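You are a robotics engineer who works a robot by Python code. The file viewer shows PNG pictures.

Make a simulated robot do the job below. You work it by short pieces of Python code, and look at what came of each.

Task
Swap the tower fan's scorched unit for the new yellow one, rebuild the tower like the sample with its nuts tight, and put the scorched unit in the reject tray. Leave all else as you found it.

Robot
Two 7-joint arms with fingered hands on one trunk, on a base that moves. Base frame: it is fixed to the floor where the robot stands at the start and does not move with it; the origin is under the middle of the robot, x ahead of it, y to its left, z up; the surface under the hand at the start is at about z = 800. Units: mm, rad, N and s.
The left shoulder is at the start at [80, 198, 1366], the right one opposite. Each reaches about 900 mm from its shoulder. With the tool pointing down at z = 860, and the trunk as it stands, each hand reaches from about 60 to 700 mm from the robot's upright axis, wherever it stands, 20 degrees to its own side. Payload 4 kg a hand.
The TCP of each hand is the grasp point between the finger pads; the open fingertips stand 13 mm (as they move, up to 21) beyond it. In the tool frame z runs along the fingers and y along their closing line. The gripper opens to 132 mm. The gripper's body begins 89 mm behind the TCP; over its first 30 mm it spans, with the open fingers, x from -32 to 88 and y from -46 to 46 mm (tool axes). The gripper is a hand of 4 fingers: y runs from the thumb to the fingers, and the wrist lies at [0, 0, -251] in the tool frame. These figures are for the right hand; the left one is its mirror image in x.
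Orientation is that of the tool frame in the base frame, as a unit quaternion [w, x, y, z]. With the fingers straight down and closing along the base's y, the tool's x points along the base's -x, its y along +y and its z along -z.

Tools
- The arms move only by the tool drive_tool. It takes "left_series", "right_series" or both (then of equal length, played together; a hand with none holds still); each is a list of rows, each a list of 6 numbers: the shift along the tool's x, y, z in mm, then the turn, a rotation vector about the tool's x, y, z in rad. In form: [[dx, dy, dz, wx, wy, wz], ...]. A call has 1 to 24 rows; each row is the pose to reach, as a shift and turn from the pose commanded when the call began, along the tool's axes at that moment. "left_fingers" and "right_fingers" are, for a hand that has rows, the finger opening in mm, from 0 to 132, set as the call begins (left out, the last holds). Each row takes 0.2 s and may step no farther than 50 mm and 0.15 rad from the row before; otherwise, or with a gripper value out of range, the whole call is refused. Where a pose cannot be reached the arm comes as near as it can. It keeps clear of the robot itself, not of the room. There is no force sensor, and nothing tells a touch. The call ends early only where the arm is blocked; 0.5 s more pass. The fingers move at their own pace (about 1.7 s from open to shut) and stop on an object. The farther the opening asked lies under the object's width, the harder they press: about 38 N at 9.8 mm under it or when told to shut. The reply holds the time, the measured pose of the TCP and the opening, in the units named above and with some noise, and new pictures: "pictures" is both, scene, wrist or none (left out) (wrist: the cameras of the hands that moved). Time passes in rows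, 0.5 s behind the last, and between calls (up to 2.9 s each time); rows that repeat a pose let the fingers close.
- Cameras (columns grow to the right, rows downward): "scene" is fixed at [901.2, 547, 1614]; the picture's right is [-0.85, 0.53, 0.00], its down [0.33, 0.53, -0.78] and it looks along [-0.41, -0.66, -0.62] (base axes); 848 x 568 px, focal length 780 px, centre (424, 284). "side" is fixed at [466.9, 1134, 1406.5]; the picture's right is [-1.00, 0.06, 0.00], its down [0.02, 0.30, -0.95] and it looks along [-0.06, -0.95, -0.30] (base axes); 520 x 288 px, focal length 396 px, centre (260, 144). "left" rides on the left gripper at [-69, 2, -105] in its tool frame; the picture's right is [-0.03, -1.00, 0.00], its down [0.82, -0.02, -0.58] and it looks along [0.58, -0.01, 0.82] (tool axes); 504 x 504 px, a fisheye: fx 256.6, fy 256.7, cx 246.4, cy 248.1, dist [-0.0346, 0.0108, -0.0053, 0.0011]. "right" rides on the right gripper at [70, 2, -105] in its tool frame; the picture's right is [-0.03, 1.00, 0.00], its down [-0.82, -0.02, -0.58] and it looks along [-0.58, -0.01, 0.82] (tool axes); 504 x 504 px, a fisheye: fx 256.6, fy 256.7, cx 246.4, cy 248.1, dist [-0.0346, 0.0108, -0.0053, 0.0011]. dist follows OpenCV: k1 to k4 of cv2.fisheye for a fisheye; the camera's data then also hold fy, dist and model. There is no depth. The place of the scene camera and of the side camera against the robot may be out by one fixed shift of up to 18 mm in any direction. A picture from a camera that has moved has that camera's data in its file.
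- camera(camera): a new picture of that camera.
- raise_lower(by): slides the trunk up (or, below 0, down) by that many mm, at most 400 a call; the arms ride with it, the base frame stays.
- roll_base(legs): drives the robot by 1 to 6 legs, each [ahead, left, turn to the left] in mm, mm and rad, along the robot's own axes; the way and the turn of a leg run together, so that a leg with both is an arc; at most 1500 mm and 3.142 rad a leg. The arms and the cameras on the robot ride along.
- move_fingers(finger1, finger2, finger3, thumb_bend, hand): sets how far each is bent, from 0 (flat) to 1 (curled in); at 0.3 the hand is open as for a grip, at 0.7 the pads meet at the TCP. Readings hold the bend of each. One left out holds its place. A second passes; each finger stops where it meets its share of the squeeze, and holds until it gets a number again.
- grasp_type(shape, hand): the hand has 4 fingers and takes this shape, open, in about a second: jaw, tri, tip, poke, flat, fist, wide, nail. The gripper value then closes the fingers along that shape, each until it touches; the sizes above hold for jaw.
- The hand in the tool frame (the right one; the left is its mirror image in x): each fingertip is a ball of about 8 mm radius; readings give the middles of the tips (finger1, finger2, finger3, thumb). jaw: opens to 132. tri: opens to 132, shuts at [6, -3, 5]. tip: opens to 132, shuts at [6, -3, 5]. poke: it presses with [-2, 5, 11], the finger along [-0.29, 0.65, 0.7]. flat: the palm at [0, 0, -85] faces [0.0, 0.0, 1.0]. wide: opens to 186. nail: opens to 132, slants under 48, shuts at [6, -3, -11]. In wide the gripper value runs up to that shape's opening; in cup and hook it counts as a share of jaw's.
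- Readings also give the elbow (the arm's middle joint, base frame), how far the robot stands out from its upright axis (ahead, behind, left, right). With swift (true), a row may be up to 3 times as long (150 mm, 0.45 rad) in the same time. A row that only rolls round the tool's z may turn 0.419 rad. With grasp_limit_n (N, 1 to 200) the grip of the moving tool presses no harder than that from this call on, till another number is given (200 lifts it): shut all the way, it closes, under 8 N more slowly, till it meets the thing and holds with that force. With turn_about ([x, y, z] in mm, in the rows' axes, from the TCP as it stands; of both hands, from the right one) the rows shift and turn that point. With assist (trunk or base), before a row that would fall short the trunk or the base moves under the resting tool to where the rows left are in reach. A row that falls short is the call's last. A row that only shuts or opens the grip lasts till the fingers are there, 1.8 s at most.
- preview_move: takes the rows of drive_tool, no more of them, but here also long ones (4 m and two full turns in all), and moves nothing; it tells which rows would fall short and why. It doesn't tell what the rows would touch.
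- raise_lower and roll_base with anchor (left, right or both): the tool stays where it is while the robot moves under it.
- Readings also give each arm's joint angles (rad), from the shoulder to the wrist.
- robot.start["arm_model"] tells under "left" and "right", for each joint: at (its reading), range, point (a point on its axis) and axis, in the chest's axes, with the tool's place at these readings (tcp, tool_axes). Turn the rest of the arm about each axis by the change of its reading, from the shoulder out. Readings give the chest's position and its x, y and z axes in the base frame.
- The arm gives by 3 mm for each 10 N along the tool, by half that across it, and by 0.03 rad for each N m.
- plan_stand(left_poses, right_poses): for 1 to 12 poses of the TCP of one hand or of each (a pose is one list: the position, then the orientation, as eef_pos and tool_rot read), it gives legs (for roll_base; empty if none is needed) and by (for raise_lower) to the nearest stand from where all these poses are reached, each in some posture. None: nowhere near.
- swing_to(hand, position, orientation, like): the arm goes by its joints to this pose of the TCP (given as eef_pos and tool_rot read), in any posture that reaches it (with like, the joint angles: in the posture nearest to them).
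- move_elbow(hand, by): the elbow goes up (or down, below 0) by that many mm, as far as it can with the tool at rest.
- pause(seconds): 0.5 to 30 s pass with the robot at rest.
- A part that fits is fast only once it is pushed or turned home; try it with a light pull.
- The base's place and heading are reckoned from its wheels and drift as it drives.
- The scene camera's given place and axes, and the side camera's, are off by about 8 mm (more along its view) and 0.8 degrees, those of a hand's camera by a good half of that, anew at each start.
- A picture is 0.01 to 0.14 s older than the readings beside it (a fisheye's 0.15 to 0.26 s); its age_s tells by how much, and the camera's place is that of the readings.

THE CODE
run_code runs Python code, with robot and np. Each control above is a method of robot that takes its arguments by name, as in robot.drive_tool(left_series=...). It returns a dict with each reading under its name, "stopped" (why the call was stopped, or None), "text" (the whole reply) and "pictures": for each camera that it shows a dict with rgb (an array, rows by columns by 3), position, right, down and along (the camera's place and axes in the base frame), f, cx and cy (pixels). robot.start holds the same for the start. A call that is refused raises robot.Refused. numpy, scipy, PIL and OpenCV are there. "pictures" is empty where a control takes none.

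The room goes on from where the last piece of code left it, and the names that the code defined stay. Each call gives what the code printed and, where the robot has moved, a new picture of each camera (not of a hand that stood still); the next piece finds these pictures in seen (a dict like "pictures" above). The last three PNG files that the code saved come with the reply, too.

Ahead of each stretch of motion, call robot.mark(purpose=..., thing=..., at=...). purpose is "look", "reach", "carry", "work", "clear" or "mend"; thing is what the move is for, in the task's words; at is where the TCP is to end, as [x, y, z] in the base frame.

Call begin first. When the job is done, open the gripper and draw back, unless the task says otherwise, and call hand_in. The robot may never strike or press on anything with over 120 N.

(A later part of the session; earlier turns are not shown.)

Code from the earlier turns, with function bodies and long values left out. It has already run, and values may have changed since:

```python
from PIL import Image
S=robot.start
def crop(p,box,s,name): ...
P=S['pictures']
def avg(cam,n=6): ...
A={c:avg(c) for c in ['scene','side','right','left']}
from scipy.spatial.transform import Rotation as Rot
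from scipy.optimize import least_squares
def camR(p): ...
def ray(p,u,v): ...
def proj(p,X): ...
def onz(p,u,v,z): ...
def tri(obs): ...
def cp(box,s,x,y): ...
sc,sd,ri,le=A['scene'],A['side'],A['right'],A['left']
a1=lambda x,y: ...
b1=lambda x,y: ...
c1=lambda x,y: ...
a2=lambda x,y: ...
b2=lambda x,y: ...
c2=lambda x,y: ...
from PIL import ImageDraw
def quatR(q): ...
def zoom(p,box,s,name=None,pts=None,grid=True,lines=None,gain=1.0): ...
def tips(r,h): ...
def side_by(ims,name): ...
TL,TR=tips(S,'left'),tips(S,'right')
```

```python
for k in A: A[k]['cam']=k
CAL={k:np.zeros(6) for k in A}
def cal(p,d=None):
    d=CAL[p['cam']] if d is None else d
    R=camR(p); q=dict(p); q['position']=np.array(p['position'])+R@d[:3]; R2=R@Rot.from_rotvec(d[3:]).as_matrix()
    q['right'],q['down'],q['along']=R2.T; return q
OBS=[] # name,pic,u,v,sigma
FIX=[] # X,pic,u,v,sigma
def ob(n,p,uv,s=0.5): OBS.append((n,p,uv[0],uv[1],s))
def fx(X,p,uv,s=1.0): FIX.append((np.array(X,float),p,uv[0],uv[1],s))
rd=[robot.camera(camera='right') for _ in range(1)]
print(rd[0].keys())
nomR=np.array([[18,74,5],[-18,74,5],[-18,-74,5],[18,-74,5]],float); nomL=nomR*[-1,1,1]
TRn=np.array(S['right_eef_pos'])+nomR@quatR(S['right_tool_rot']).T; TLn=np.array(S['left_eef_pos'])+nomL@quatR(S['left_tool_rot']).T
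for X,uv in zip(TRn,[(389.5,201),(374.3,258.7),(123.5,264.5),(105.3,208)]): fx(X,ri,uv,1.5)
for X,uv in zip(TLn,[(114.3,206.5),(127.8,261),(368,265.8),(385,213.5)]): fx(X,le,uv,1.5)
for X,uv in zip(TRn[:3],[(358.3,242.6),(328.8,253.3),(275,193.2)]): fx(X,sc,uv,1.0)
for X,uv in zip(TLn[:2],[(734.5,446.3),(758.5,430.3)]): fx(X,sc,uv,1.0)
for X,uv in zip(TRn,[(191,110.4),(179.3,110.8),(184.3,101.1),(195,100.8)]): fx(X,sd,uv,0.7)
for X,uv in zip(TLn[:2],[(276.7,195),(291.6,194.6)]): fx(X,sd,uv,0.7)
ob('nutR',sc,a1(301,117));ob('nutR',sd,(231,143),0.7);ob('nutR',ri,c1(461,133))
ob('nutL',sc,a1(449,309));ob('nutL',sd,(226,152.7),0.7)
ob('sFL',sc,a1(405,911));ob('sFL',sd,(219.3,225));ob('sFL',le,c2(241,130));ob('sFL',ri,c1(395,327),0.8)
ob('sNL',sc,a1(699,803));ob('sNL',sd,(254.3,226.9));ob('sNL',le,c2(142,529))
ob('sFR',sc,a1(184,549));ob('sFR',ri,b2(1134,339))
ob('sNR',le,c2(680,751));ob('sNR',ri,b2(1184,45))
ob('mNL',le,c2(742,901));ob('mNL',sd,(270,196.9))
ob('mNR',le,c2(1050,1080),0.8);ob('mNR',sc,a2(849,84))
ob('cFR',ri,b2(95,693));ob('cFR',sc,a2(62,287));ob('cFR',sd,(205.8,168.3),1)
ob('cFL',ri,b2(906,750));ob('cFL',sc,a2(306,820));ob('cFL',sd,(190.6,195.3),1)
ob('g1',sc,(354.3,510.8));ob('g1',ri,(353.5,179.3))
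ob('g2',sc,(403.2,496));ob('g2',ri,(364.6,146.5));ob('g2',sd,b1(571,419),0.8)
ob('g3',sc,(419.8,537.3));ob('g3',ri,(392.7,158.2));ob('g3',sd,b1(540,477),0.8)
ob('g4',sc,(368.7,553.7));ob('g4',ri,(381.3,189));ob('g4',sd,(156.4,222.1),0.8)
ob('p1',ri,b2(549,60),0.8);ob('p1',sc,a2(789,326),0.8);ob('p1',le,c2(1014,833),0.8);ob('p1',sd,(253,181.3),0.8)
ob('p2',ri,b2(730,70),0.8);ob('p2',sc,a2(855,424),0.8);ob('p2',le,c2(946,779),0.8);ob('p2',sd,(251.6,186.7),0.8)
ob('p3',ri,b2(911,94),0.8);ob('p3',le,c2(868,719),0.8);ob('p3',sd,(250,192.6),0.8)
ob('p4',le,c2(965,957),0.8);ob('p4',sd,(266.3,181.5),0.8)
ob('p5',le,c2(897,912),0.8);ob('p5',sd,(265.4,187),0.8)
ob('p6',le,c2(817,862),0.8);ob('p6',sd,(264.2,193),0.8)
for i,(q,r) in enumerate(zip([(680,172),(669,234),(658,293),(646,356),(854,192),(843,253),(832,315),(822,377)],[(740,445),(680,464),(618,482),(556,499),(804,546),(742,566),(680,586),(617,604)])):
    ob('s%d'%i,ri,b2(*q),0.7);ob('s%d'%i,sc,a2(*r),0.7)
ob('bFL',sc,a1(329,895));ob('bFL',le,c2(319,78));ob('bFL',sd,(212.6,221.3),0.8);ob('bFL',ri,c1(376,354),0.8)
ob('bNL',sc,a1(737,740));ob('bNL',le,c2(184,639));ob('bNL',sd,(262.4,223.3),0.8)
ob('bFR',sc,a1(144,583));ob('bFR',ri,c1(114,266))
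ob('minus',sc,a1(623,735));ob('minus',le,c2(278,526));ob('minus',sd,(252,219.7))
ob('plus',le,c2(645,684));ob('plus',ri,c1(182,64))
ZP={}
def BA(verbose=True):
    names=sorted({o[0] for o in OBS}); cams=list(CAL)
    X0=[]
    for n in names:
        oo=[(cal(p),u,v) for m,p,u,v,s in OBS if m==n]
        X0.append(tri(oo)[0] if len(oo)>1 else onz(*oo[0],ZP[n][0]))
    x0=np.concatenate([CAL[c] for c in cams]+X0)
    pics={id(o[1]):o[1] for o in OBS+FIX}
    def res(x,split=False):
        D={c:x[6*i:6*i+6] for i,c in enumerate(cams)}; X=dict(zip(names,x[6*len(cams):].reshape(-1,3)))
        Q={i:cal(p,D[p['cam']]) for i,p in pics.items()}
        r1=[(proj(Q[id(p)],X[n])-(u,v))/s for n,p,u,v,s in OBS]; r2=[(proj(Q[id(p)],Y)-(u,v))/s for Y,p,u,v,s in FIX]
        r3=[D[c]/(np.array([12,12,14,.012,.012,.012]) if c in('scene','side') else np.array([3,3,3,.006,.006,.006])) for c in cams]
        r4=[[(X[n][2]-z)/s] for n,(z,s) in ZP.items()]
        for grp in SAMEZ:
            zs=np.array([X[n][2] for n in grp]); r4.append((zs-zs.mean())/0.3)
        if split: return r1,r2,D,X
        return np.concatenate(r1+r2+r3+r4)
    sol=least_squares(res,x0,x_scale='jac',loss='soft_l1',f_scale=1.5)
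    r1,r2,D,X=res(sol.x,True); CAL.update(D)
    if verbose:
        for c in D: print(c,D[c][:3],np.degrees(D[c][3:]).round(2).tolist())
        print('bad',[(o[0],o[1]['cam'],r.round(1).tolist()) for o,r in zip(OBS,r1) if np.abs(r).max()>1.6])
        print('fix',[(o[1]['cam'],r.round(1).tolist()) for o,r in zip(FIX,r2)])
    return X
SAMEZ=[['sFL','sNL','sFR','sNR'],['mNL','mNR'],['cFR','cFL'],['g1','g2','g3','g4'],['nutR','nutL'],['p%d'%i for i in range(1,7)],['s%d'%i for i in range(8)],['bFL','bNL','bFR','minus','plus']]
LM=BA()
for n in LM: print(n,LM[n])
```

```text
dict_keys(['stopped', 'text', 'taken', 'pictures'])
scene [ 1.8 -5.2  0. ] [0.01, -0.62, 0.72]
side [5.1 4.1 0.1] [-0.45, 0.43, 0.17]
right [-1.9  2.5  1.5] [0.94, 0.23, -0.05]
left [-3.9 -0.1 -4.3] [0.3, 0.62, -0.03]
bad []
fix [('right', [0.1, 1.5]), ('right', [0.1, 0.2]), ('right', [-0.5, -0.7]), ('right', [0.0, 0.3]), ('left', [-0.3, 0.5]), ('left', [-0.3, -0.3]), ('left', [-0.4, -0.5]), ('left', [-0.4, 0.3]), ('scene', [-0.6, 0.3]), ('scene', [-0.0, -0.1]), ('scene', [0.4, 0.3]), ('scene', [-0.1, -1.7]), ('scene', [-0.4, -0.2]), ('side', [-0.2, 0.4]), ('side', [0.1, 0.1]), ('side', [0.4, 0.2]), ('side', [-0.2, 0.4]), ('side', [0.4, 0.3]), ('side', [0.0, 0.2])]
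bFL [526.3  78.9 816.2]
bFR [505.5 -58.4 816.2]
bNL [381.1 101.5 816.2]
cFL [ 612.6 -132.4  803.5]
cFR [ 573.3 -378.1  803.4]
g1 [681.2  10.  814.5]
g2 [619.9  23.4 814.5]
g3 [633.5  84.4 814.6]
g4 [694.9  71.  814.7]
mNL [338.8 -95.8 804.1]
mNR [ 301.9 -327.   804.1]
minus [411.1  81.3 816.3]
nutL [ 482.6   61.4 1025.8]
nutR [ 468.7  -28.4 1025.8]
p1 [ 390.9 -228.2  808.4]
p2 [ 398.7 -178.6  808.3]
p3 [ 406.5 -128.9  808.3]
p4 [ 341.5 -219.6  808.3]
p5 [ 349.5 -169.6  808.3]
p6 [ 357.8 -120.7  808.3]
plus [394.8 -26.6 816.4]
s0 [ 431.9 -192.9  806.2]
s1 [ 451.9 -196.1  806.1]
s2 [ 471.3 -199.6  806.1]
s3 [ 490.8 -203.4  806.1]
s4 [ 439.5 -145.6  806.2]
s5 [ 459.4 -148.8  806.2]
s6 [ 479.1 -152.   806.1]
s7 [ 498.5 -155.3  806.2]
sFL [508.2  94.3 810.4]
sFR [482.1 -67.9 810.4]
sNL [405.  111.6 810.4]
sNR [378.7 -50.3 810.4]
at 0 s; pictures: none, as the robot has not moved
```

```python
SC,SD,RI,LE=[cal(A[k]) for k in ['scene','side','right','left']]
YAW=np.radians(-9.0); O=np.array([475.6,16.5,0])
RT=Rot.from_euler('z',YAW).as_matrix()
W=lambda t:O+np.asarray(t,float)@RT.T
T=lambda X:(np.asarray(X,float)-O)@RT
for n in LM: print(n,T(LM[n]))
def onplane(p,uv,ax,val):
    o,d=ray(p,*uv); o=T(o); d=d@RT; return o+d*(val-o[ax])/d[ax]
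sd3=lambda x,y:cp((185,135),8,x-720,y)
print('top bar corners')
print(T(tri([(SC,*a1(393,408)),(SD,*sd3(990,208))])[0]),T(tri([(SC,*a1(531,365)),(SD,*sd3(1113,210))])[0]),T(tri([(SC,*a1(217,155)),(RI,*c1(378,190))])[0]))
print('bot',T(tri([(SC,*a1(391,471)),(SD,*sd3(993,270))])[0]),T(tri([(SC,*a1(529,422)),(SD,*sd3(1113,272))])[0]))
print('sp2 top',T(tri([(SC,*a1(383,534)),(SD,*sd3(998,338))])[0]),T(tri([(SC,*a1(517,488)),(SD,*sd3(1116,340)),(LE,*c2(718,285))])[0]))
print('sp2 bot',T(tri([(SC,*a1(381,615)),(SD,*sd3(1000,421)),(LE,*c2(613,130))])[0]),T(tri([(SC,*a1(513,570)),(SD,*sd3(1118,424)),(LE,*c2(583,290))])[0]))
print('sp1 top',T(tri([(SC,*a1(374,672)),(SD,*sd3(1003,487)),(LE,*c2(538,98))])[0]),T(tri([(SC,*a1(504,628)),(SD,*sd3(1120,490)),(LE,*c2(500,297))])[0]))
print('sp1 bot',T(tri([(SC,*a1(370,747)),(SD,*sd3(1005,570)),(LE,*c2(448,126))])[0]),T(tri([(SC,*a1(499,699)),(SD,*sd3(1120,573)),(LE,*c2(412,300))])[0]))
print('foot top',T(tri([(SC,*a1(363,800)),(SD,*sd3(1003,641)),(LE,*c2(392,146))])[0]),T(tri([(SC,*a1(488,757)),(SD,*sd3(1118,644)),(LE,*c2(354,322))])[0]))
side_by([zoom(sc,(455,280,555,400),8,gain=1.3),zoom(sc,(455,370,555,490),8,gain=1.5)],'a.png')
```

```text
bFL [ 40.3  69.6 816.2]
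bFR [ 41.3 -69.3 816.2]
bNL [-106.6   69.1  816.2]
cFL [ 158.6 -125.6  803.5]
cFR [ 158.2 -374.5  803.4]
g1 [204.1  25.8 814.5]
g2 [141.5  29.4 814.5]
g3 [145.3  91.7 814.6]
g4 [208.   88.1 814.7]
mNL [-117.6 -132.3  804.1]
mNR [-117.8 -366.4  804.1]
minus [-73.9  53.9 816.3]
nutL [  -0.1   45.5 1025.8]
nutR [   0.2  -45.4 1025.8]
p1 [ -45.4 -254.9  808.4]
p2 [ -45.4 -204.7  808.3]
p3 [ -45.5 -154.4  808.3]
p4 [ -95.6 -254.1  808.3]
p5 [ -95.4 -203.5  808.3]
p6 [ -94.9 -153.9  808.3]
plus [-73.1 -55.2 816.4]
s0 [ -10.4 -213.6  806.2]
s1 [   9.8 -213.7  806.1]
s2 [  29.5 -214.1  806.1]
s3 [  49.4 -214.8  806.1]
s4 [ -10.3 -165.7  806.2]
s5 [   9.8 -165.8  806.2]
s6 [  29.8 -165.9  806.1]
s7 [  49.5 -166.1  806.2]
sFL [ 20.   81.9 810.4]
sFR [ 19.6 -82.3 810.4]
sNL [-84.6  82.9 810.4]
sNR [-85.2 -81.2 810.4]
top bar corners
[  21.2   54.9 1004.2] [ -22.8   54.6 1004.2] [  22.4  -57.5 1009.1]
bot [ 20.9  55.9 980.6] [-23.   55.8 981.5]
sp2 top [ 20.6  53.7 952.9] [-22.6  55.6 954.3]
sp2 bot [ 17.8  51.6 915.7] [-22.9  57.1 921.7]
sp1 top [ 21.   56.  894.7] [-22.7  56.2 895. ]
sp1 bot [ 21.1  56.6 861.1] [-22.3  57.5 862.8]
foot top [ 22.2  55.3 832.3] [-22.3  54.8 831.6]
at 0 s; pictures: a.png
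```

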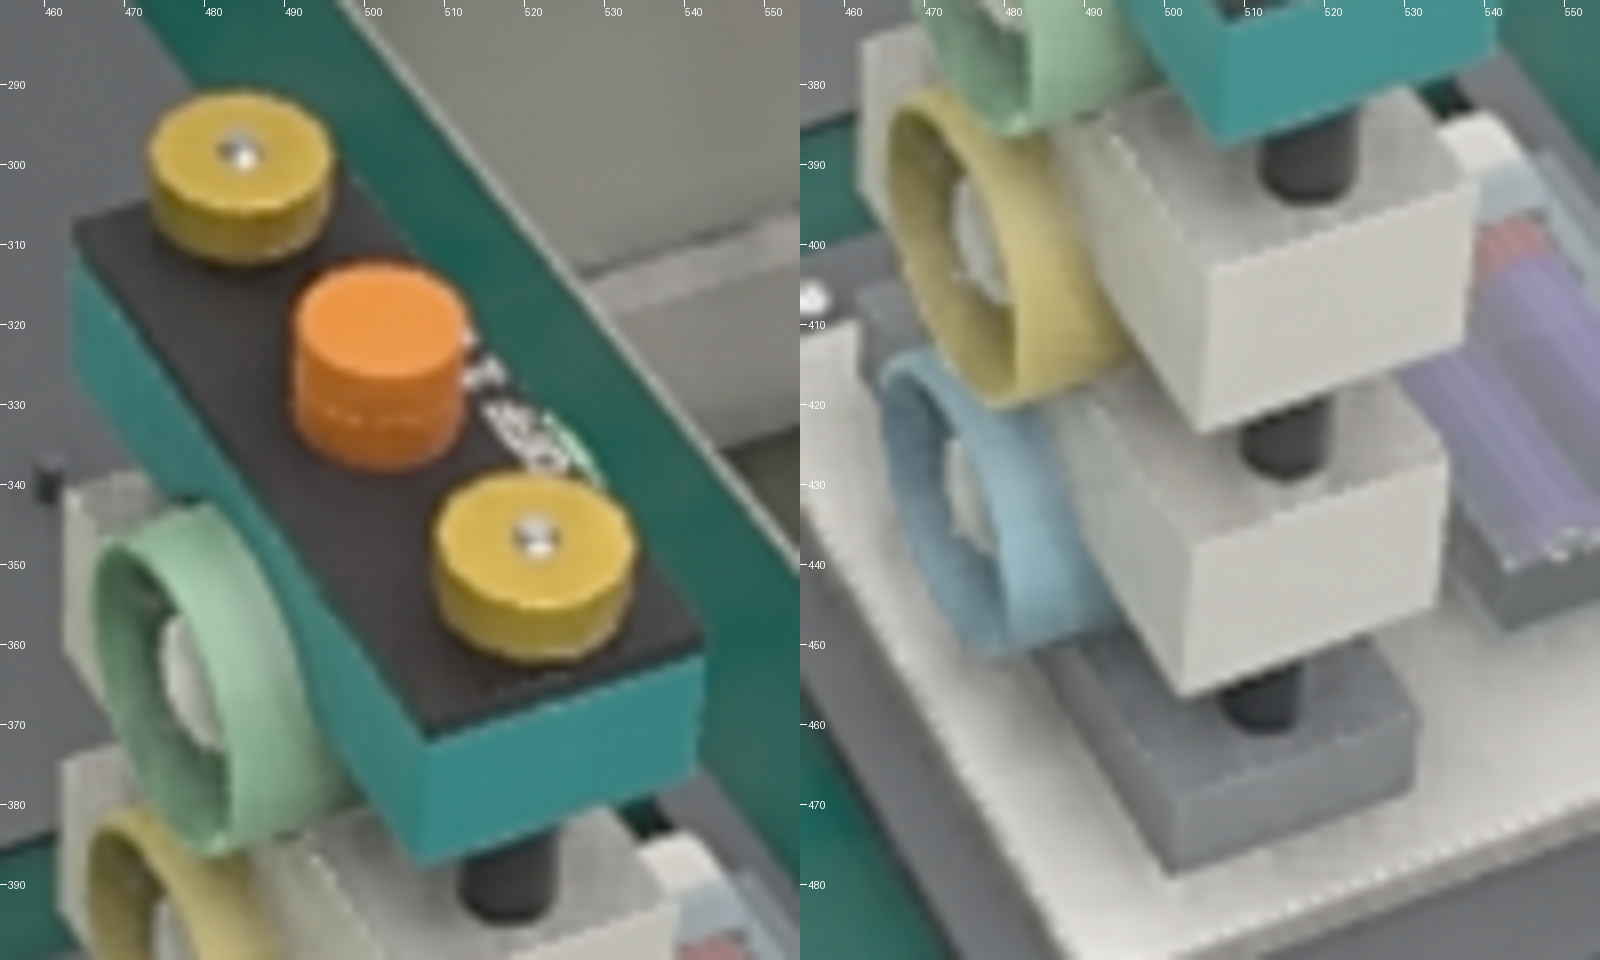

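```python
def circ(c,r,ax=2,n=40):
    t=np.linspace(0,2*np.pi,n); P=np.tile(np.array(c,float),(n,1)); i,j=[k for k in range(3) if k!=ax]; P[:,i]+=r*np.cos(t); P[:,j]+=r*np.sin(t); return P
def boxl(u0,u1,v0,v1,z0,z1):
    L=[np.array([[u0,v0,z],[u1,v0,z],[u1,v1,z],[u0,v1,z],[u0,v0,z]],float) for z in (z0,z1)]
    L+=[np.array([[u,v,z0],[u,v,z1]],float) for u in (u0,u1) for v in (v0,v1)]; return L
def dens(L,n=8): return np.concatenate([np.linspace(a,b,n) for a,b in zip(L[:-1],L[1:])])
def ov(p,Ls): return [proj(p,W(dens(L) if len(L)<10 else L)) for L in Ls]
M=[circ([0,s*45.4,z],13) for s in(-1,1) for z in (1012,1024)]+[circ([0,0,z],12.3) for z in (1006,1024)]+boxl(-22,22,-56,56,981,1005)
M+=[circ([33,0,z],25.5,0) for z in (849,908,967)]
NU=[circ([u,-170,829],26,0) for u in (95,160)]
side_by([zoom(sc,(455,280,555,400),8,gain=1.3,lines=ov(SC,M)),zoom(sc,(330,335,410,415),8,lines=ov(SC,NU))],'a.png')
side_by([zoom(sd,(160,40,225,120),10),zoom(sd,(235,105,310,185),10)],'b.png')
side_by([zoom(sc,(240,60,400,180),5),zoom(sc,(615,260,775,380),4.5)],'c.png')
for i in range(4): print(robot.camera(camera='right')['pictures']['right']['position'])
for h in ['right','left']:
    p=P[h]; R=quatR(S[h+'_tool_rot']); print(((p['position']-S[h+'_eef_pos'])@R).round(2).tolist(),(R.T@camR(p)).round(4).tolist())
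print(S['right_tool_rot'],S['right_eef_pos'])
```

```text
[ 542.4 -174.7 1219.7]
[ 542.4 -174.7 1219.7]
[ 542.4 -174.7 1219.7]
[ 542.4 -174.7 1219.7]
[68.6, 2.47, -103.6] [[-0.0236, -0.8158, -0.5778], [0.9997, -0.0183, -0.015], [0.0017, -0.578, 0.816]]
[-69.79, 1.4, -105.24] [[-0.0236, 0.8169, 0.5763], [-0.9997, -0.0193, -0.0135], [0.0001, -0.5765, 0.8171]]
[0.0, 0.001, 1.0, 0.001] [611.0, -177.1, 1116.1]
at 0 s; pictures: a.png, b.png, c.png
```

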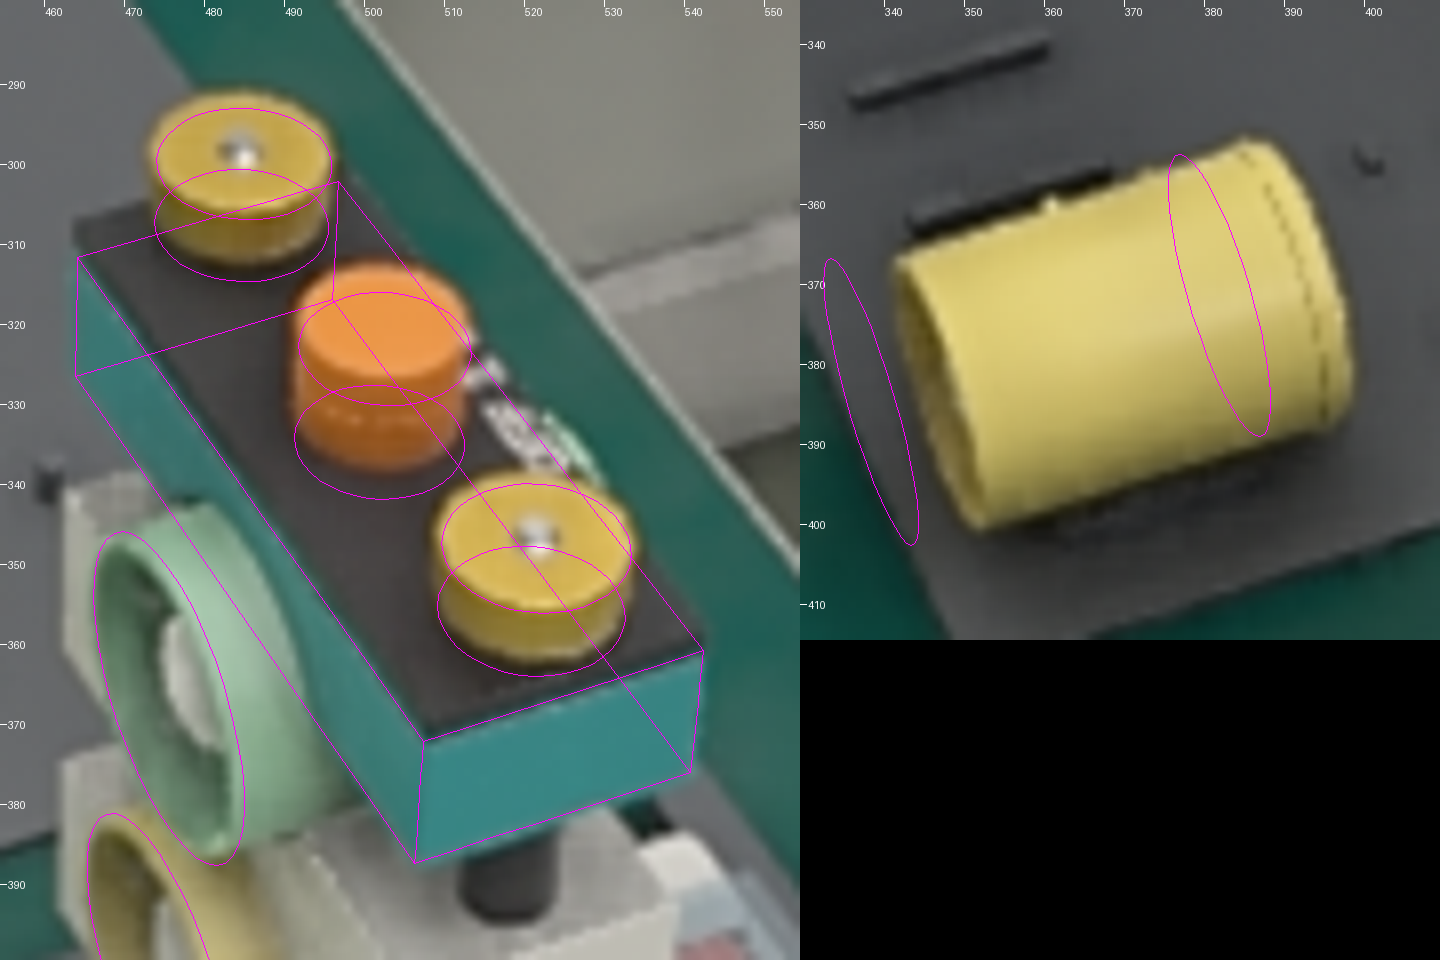

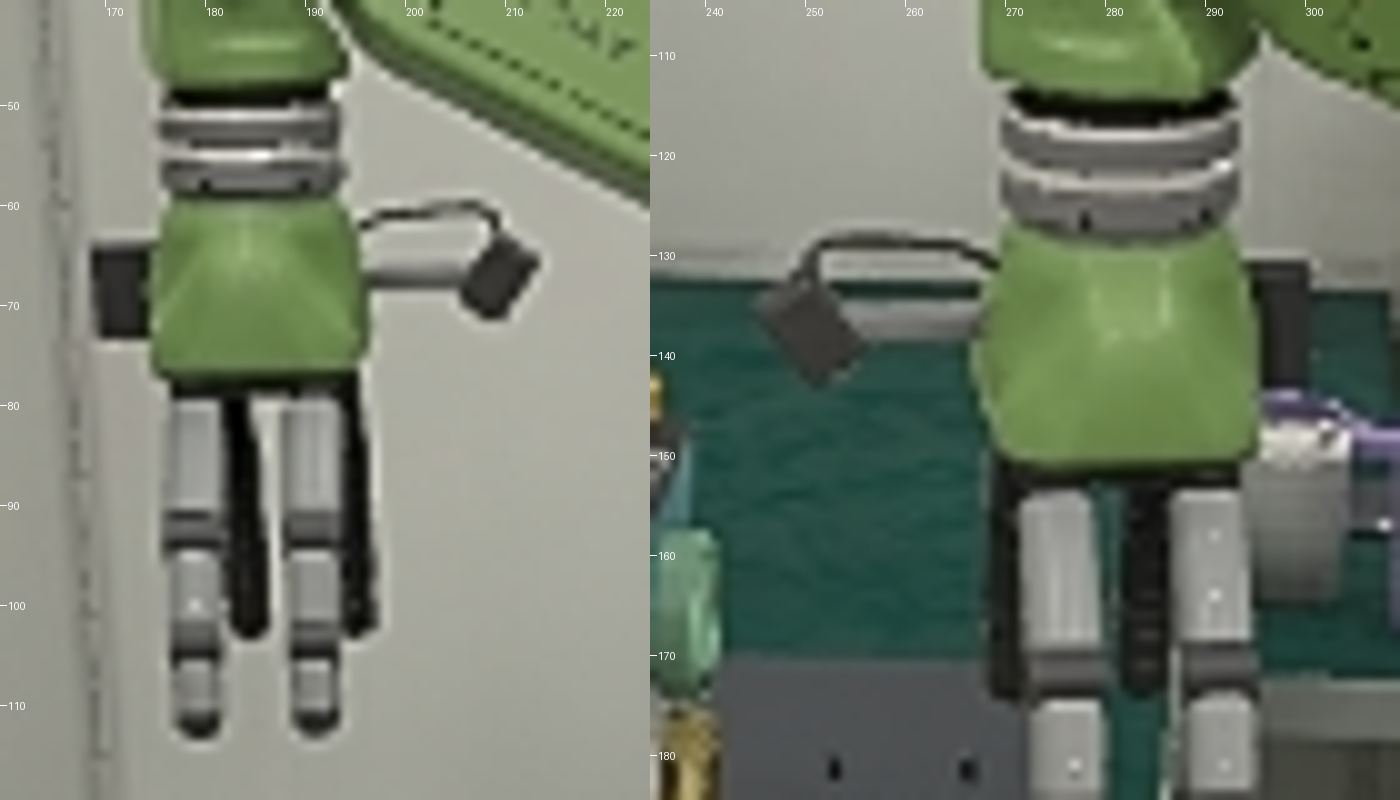

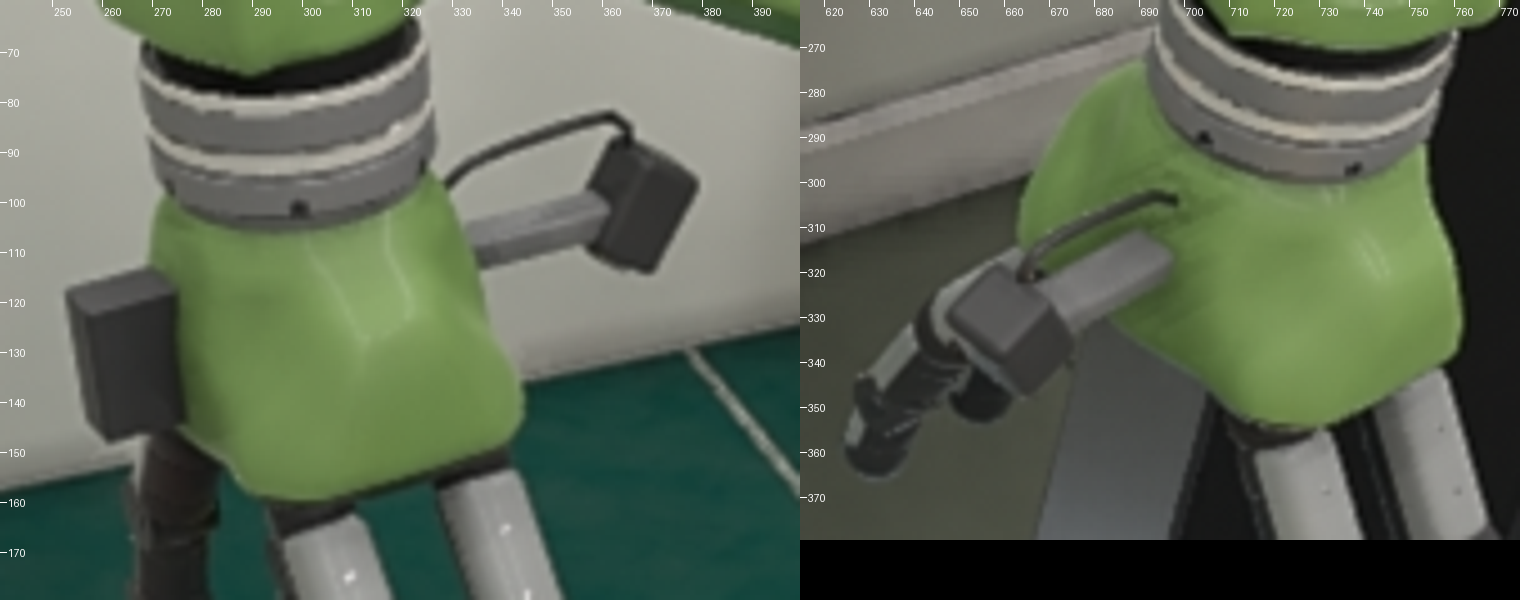

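```python
def onax(p,uv,ax,val):
    o,d=ray(p,*uv); return o+d*(val-o[ax])/d[ax]
Rr=quatR(S['right_tool_rot']); pr=np.array(S['right_eef_pos']); tool=lambda X:(X-pr)@Rr
for uv,x in [((310.3,208),639),((318.5,237),639),((328.8,253.3),629),((341,197),603),((348.7,225.7),603),((358.3,242.6),593)]: print(tool(onax(SC,uv,0,x)))
c3=lambda x,y:cp((240,60),5,x,y); b3=lambda x,y:cp((160,40),10,x,y)
print('box',tool(tri([(SC,*c3(88,316)),(SD,*b3(92,250))])[0]),tool(tri([(SC,*c3(107,442)),(SD,*b3(100,338))])[0]))
for q in [(66,292),(85,416),(88,316),(107,442)]: print(tool(onax(SC,c3(*q),0,661)))
AM=S['arm_model']
def fk(h,q,chest=np.array([2.4,0.2,1364.9]),CR=np.array(S['chest axes']).T):
    m=AM[h]; R=np.eye(3); t=np.zeros(3); pts=[]
    for i in range(7):
        a=np.array(m['axis'][i]); a/=np.linalg.norm(a); p=np.array(m['point'][i]); Ri=Rot.from_rotvec(a*(q[i]-m['at'][i])).as_matrix()
        pts.append(chest+CR@(R@p+t)); t=R@(p-Ri@p)+t; R=R@Ri
    return chest+CR@(R@np.array(m['tcp'])+t), CR@R@np.array(m['tool_axes']).T, np.array(pts)
def Rdown(yaw): return Rot.from_euler('z',yaw).as_matrix()@np.diag([-1.,1,-1])
def ik(h,X,R,q0):
    lo,hi=np.array(AM[h]['range']).T; q0=np.clip(q0,lo+1e-4,hi-1e-4)
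    def r(q):
        p,Q,_=fk(h,q); return np.concatenate([(p-X),300*Rot.from_matrix(R.T@Q).as_rotvec(),2*(q-q0)])
    s=least_squares(r,q0,bounds=(lo,hi)); return s.x,np.linalg.norm(s.fun[:6])
q0=np.array(S['right_joint angles'])
for X in [W([0,-45.4,1030]),W([0,45.4,1030]),W([0,0,930]),W([-70,-200,820]),W([110,-170,850]),[740,-345,880]]:
    q,e=ik('right',np.array(X),Rdown(0),q0); print(np.array(X),q.round(2).tolist(),round(e,1))
q0=np.array(S['left_joint angles'])
for X in [W([0,0,945]),W([0,0,1070]),W([0,200,1070])]:
  for yw in (YAW-np.pi/2,YAW+np.pi/2):
    q,e=ik('left',np.array(X),Rdown(yw),q0+[0,0,0,0,0,0,(yw if yw>0 else yw+2*np.pi)]); print(np.array(X),round(yw,2),q.round(2).tolist(),round(e,1))
print(onz(SC,*cp((80,290),5,640,60),840),onz(SC,*cp((80,290),5,835,285),840),onz(SC,*cp((80,290),5,205,578),840),onz(SC,*cp((80,290),5,56,305),840))
```

```text
[-27.9  61.6 -50.8]
[-27.9  74.6 -20.9]
[-17.9  73.7   5.3]
[  8.1  62.9 -52.8]
[  8.2  75.8 -22.8]
[18.2 75.3  4. ]
box [ -51.7    4.  -132.4] [ -51.7    3.7 -103.6]
[ -50.   -12.7 -130.7]
[ -50.   -13.9 -101. ]
[ -50.    -0.8 -130.1]
[ -50.    -2.  -100.1]
[ 468.5  -28.3 1030. ] [-0.41, -0.19, 1.37, 0.88, 1.84, 2.86, 0.68] 0.0
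[ 482.7   61.3 1030. ] [-0.57, 0.14, 1.05, 0.87, 1.84, 2.86, 0.84] 0.0
[475.6  16.5 930. ] [-0.5, 0.02, 0.8, 1.1, 2.16, 2.49, 1.09] 0.0
[ 375.2 -170.1  820. ] [-0.09, -0.53, 0.77, 1.47, 2.42, 2.11, 0.94] 0.1
[ 557.7 -168.6  850. ] [-0.06, 0.14, 0.7, 0.82, 2.46, 2.03, 0.95] 0.0
[ 740 -345  880] [0.22, 1.22, -0.21, 0.33, 2.72, 1.46, 0.93] 54.5
[475.6  16.5 945. ] -1.73 [-0.43, -0.1, 1.0, 1.03, 2.15, 2.51, 2.42] 0.0
[475.6  16.5 945. ] 1.41 [-0.43, -0.1, 1.0, 1.03, 2.15, 2.51, -0.72] 0.0
[ 475.6   16.5 1070. ] -1.73 [-0.43, -0.13, 1.56, 0.64, 1.84, 2.86, 2.12] 0.1
[ 475.6   16.5 1070. ] 1.41 [-0.43, -0.13, 1.56, 0.64, 1.84, 2.86, -1.02] 0.1
[ 506.9  214.  1070. ] -1.73 [0.04, -0.19, 1.61, 0.62, 1.88, 2.83, 1.68] 0.1
[ 506.9  214.  1070. ] 1.41 [0.04, -0.19, 1.61, 0.62, 1.88, 2.83, -1.46] 0.1
[ 702.2 -439.   840. ] [ 689.3 -308.3  840. ] [ 876.7 -291.8  840. ] [ 884.8 -424.3  840. ]
at 0 s; pictures: none, as the robot has not moved
```

```python
from scipy.spatial.transform import Slerp
CMD={'right':[np.array([611.6,-177.0,1115.5]),Rdown(0)],'left':[np.array([340.,187.,987.]),Rdown(0)]}
LAST={}; LOG=[]
def rows_of(h,poses):
    p0,R0=CMD[h]; return [np.concatenate([(np.asarray(p,float)-p0)@R0,Rot.from_matrix(R0.T@R).as_rotvec()]).tolist() for p,R in poses]
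def yaw_of(R): return np.arctan2(-R[1,0],-R[0,0])
def report(r,h):
    p=np.array(r[h+'_eef_pos']); R=quatR(r[h+'_tool_rot']); e=Rot.from_matrix(R@CMD[h][1].T).as_rotvec()
    print(h,'t=%.1f'%r['clock'],'T',T(p),'cmdT',T(CMD[h][0]),'rot err',(e*1000).round(0),'yaw %.2f'%yaw_of(R),'w',r[h+'_grip_width'],'q',np.round(r[h+'_joint angles'],2).tolist(),'stopped:',r['stopped'])
def drive(h,poses,fingers=None,quiet=False,**kw):
    a={h+'_series':rows_of(h,poses)}
    if fingers is not None: a[h+'_fingers']=fingers
    r=robot.drive_tool(**a,**kw); LAST['r']=r; CMD[h]=[np.asarray(poses[-1][0],float),poses[-1][1]]; LOG.append((h,CMD[h],r))
    if not quiet or r['stopped']: report(r,h)
    if r['stopped']: print(r['text']); raise RuntimeError('stopped')
    return r
def path(h,wps,v=40,w=0.14,blend=25,ease=True,start=None):
    """smooth rows through waypoints (pos,R), corners rounded"""
    pts=[start or CMD[h]]+[[np.asarray(p,float),R] for p,R in wps]
    Pn=[];Rn=[]
    for (p,R),(p2,R2) in zip(pts[:-1],pts[1:]):
        rv=Rot.from_matrix(R.T@R2).as_rotvec(); n=max(2,int(np.ceil(max(np.linalg.norm(p2-p),np.linalg.norm(rv)*v/w))))
        for s in np.arange(n)/n: Pn.append(p+(p2-p)*s); Rn.append(R@Rot.from_rotvec(rv*s).as_matrix())
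    Pn.append(pts[-1][0]);Rn.append(pts[-1][1]); Pn=np.array(Pn); N=len(Pn)
    Ps=np.array([Pn[i-min(blend,i,N-1-i):i+min(blend,i,N-1-i)+1].mean(0) for i in range(N)])
    L=(N-1)/v; n=max(1,int(np.ceil(L+(1.5 if ease else 0))))
    sp=np.ones(n)
    if ease and n>=3: sp[0]=0.5; sp[-1]=0.35; sp[-2]=0.75 if n>3 else 1
    s=np.cumsum(sp)/sp.sum()
    return [(Ps[int(round(x*(N-1)))],Rn[int(round(x*(N-1)))]) for x in s]
def go(h,wps,fingers=None,v=40,w=0.14,blend=25,pictures=None,**kw):
    ps=path(h,wps,v,w,blend)
    k=int(np.ceil(len(ps)/24)); r=None
    for i,ch in enumerate(np.array_split(np.arange(len(ps)),k)):
        kk=dict(kw)
        if pictures and i==k-1: kk['pictures']=pictures
        r=drive(h,[ps[j] for j in ch],fingers if i==0 else None,**kk)
    return r
def pic(c):
    p=dict(robot.camera(camera=c)['pictures'][c]); p['cam']=c; return p
def prev(h,poses): print(robot.preview_move(**{h+'_series':rows_of(h,poses)})['text'])
Y0=YAW-np.radians(108)
tgt=W([0,-45.4,1075])
ps=path('right',[(tgt,Rdown(Y0))]); print(len(ps)); prev('right',ps)
robot.mark(purpose='reach',thing='right nut',at=W([0,-45.4,1027]).tolist())
r=go('right',[(tgt,Rdown(Y0))],fingers=24)
print(r['right_fingertips'],r['right_bend'],r['chest position'])
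R1,S1,D1=pic('right'),pic('scene'),pic('side')
zoom(R1,(130,110,370,350),5,'a.png',lines=ov(cal(R1),M[:8]))
side_by([zoom(S1,(430,180,570,390),5),zoom(D1,(190,80,280,190),8)],'b.png')
```

```text
17
every row is in reach
right fingertips at the last pose, as now bent (base frame): [[540.0, -46.0, 1071.0], [524.0, -78.0, 1071.0], [392.0, -11.0, 1071.0], [408.0, 21.0, 1071.0]]
right t=4.5 T [  -1.1  -46.6 1077. ] cmdT [   0.   -45.4 1075. ] rot err [-2. -1. -1.] yaw -2.04 w 23.5 q [-0.41, -0.22, 1.66, 0.63, 1.83, 2.88, 2.71] stopped: None
[[17.9, 18.6, 4.2], [-18.1, 19.2, 4.1], [-18.0, -20.1, 4.7], [17.7, -20.1, 5.2]] [0.63, 0.63, 0.63, 0.63] [1.7, 0.8, 1365.9]
at 4 s; pictures: scene, right, side, a.png, b.png
```

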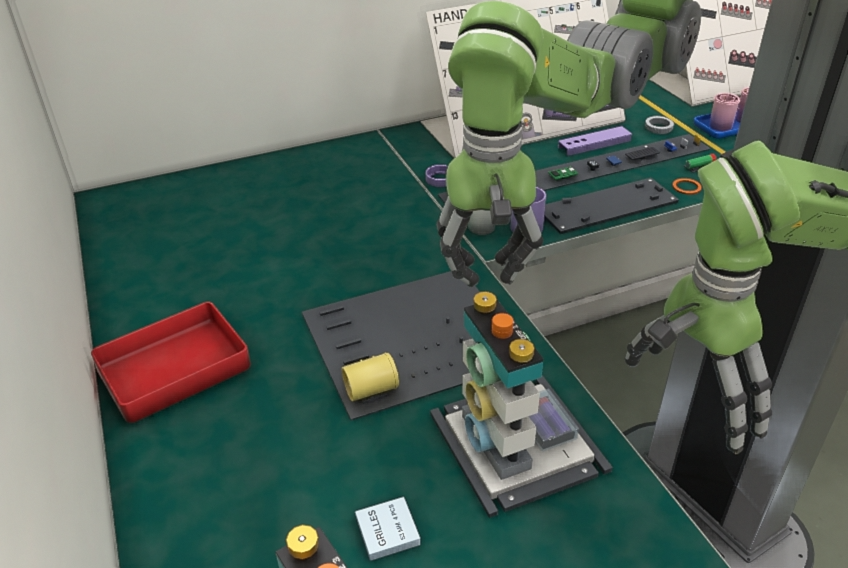

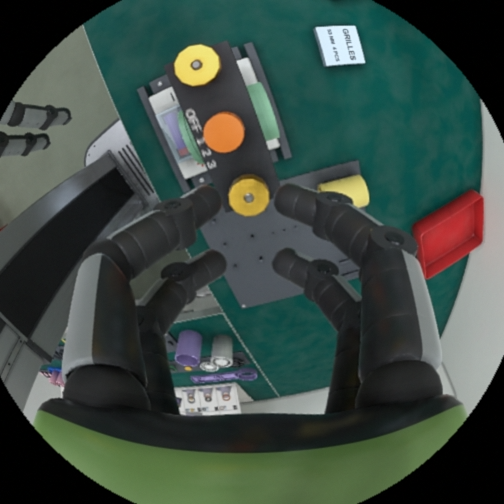

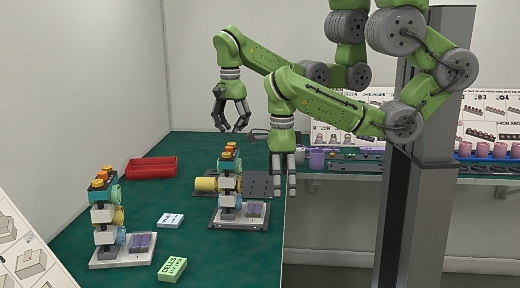

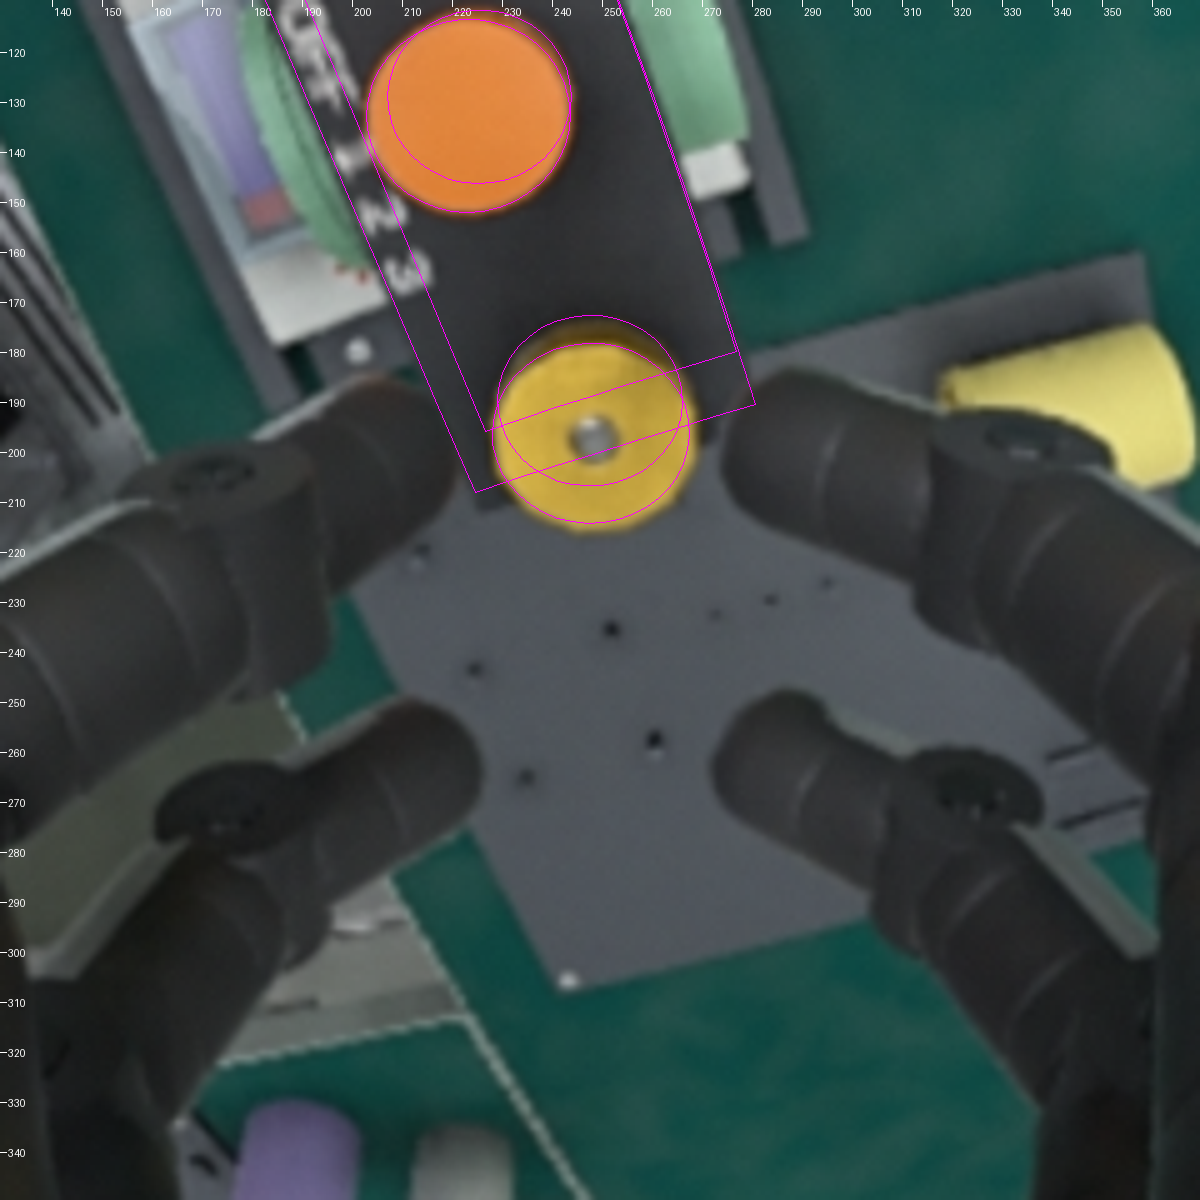

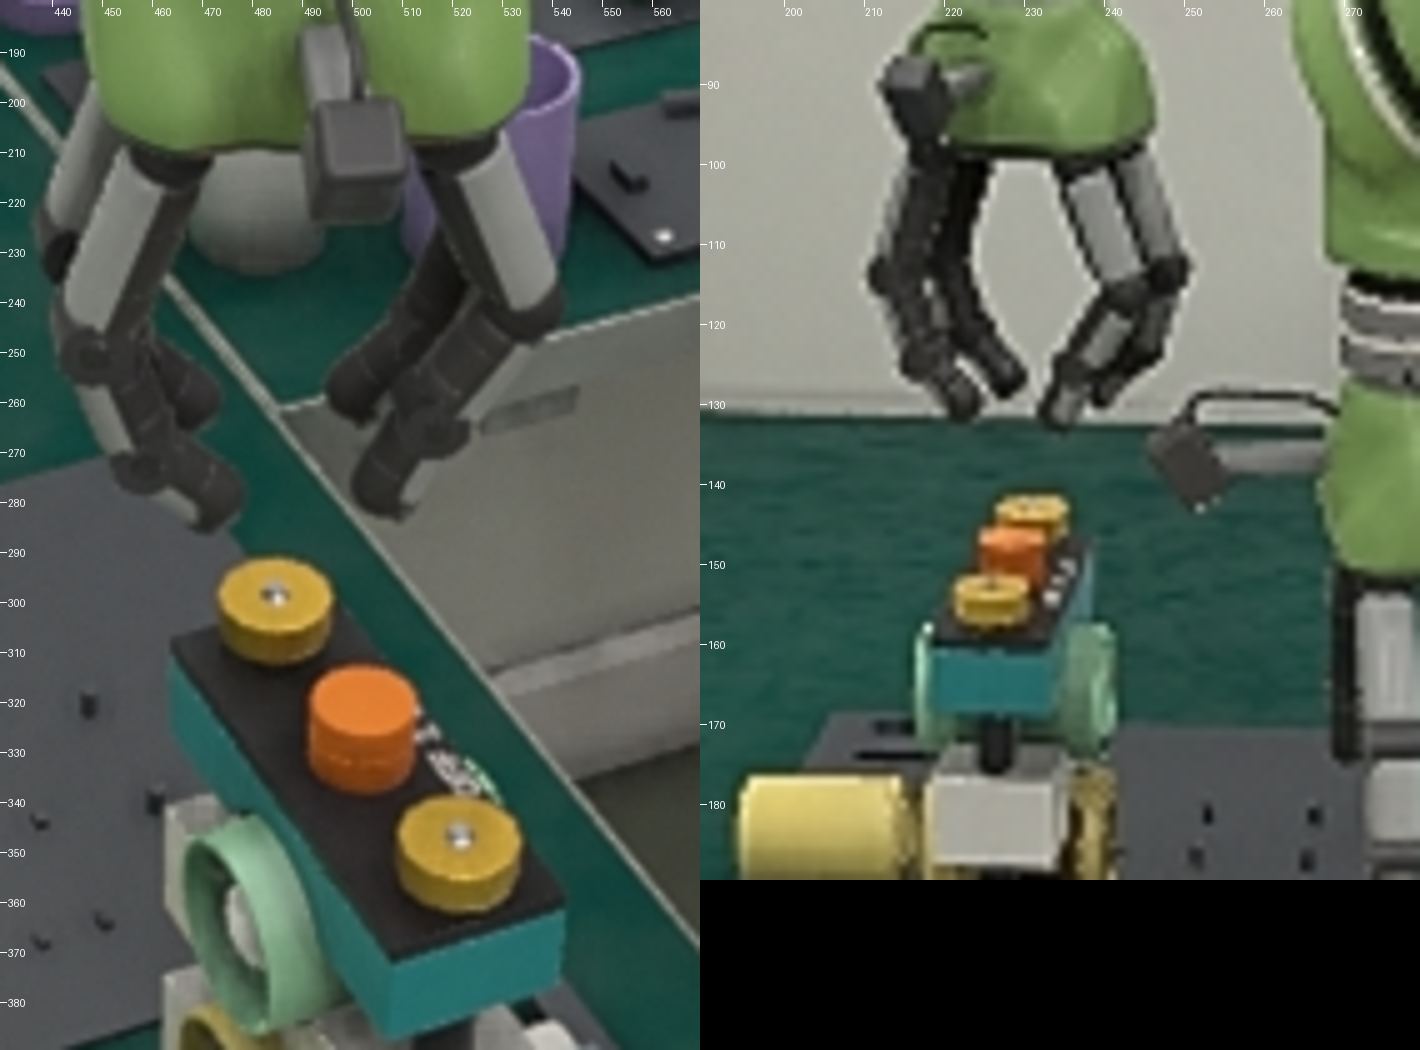

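```python
R1=avg('right',4);R1['cam']='right'
allp=np.array([LM[n] for n in LM])
zoom(R1,(130,30,300,220),6,'a.png',pts=proj(cal(R1),allp))
zoom(R1,(300,10,380,80),10,'b.png',pts=proj(cal(R1),allp))
zoom(R1,(190,150,380,320),6,'c.png',pts=proj(cal(R1),allp),gain=1.4)
MOUNT={'right':(np.array([70,2,-105.]),None),'left':(np.array([-69,2,-105.]),None)}
p=R1; R=quatR(r['right_tool_rot']); print(((p['position']-r['right_eef_pos'])@R).round(2).tolist(),(R.T@camR(p)).round(4).tolist())
print(((p['position']-CMD['right'][0])@CMD['right'][1]).round(2).tolist(),(CMD['right'][1].T@camR(p)).round(4).tolist())
print(seen['right']['position'],R1['position'],r['text'])
```

```text
[70.44, 2.64, -103.17] [[-0.0208, -0.8158, -0.578], [0.9998, -0.0162, -0.0131], [0.0013, -0.5782, 0.8159]]
[69.01, 1.87, -105.1] [[-0.022, -0.8151, -0.5789], [0.9998, -0.0182, -0.0124], [-0.0004, -0.579, 0.8153]]
[ 501.5   32.3 1180.1] [ 501.5   32.3 1180.1] clock: 4.5
left_eef_pos: [339.5, 187.8, 986.8]
left_tool_rot: [-0.001, 0.0, 1.0, 0.0]
left_grip_width: 132.1
left_shape: jaw
left_bend: [0.3, 0.3, 0.3, 0.3]
left_fingertips: [[-18.7, 74.0, 5.3], [17.5, 73.5, 5.9], [17.7, -73.9, 5.0], [-17.8, -74.5, 5.2]]
left_joint angles: [-0.038, -1.021, 1.503, 1.515, 2.032, 2.655, -2.642]
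left_elbow: [45.9, 197.5, 1143.9]
right_eef_pos: [467.2, -29.4, 1077.0]
right_tool_rot: [0.001, 0.853, 0.522, 0.0]
right_grip_width: 23.5
right_shape: jaw
right_bend: [0.63, 0.63, 0.63, 0.63]
right_fingertips: [[17.9, 18.6, 4.2], [-18.1, 19.2, 4.1], [-18.0, -20.1, 4.7], [17.7, -20.1, 5.2]]
right_joint angles: [-0.414, -0.22, 1.655, 0.632, 1.826, 2.88, 2.71]
right_elbow: [201.1, -146.2, 1212.0]
right joints allow a turn about the tool's z of: [0.175, -5.585]
trunk travel left (down, up): [-775.0, 65.0]
robot x, y, heading: [-0.4, -0.5, -0.002]
stands out: [532.0, 275.0, 275.0, 287.0]
chest position: [1.7, 0.8, 1365.9]
chest axes: [[1.0, 0.0, -0.0013], [0.0, 1.0, -0.0004], [0.0013, 0.0004, 1.0]]
at 4 s; pictures: a.png, b.png, c.png
```

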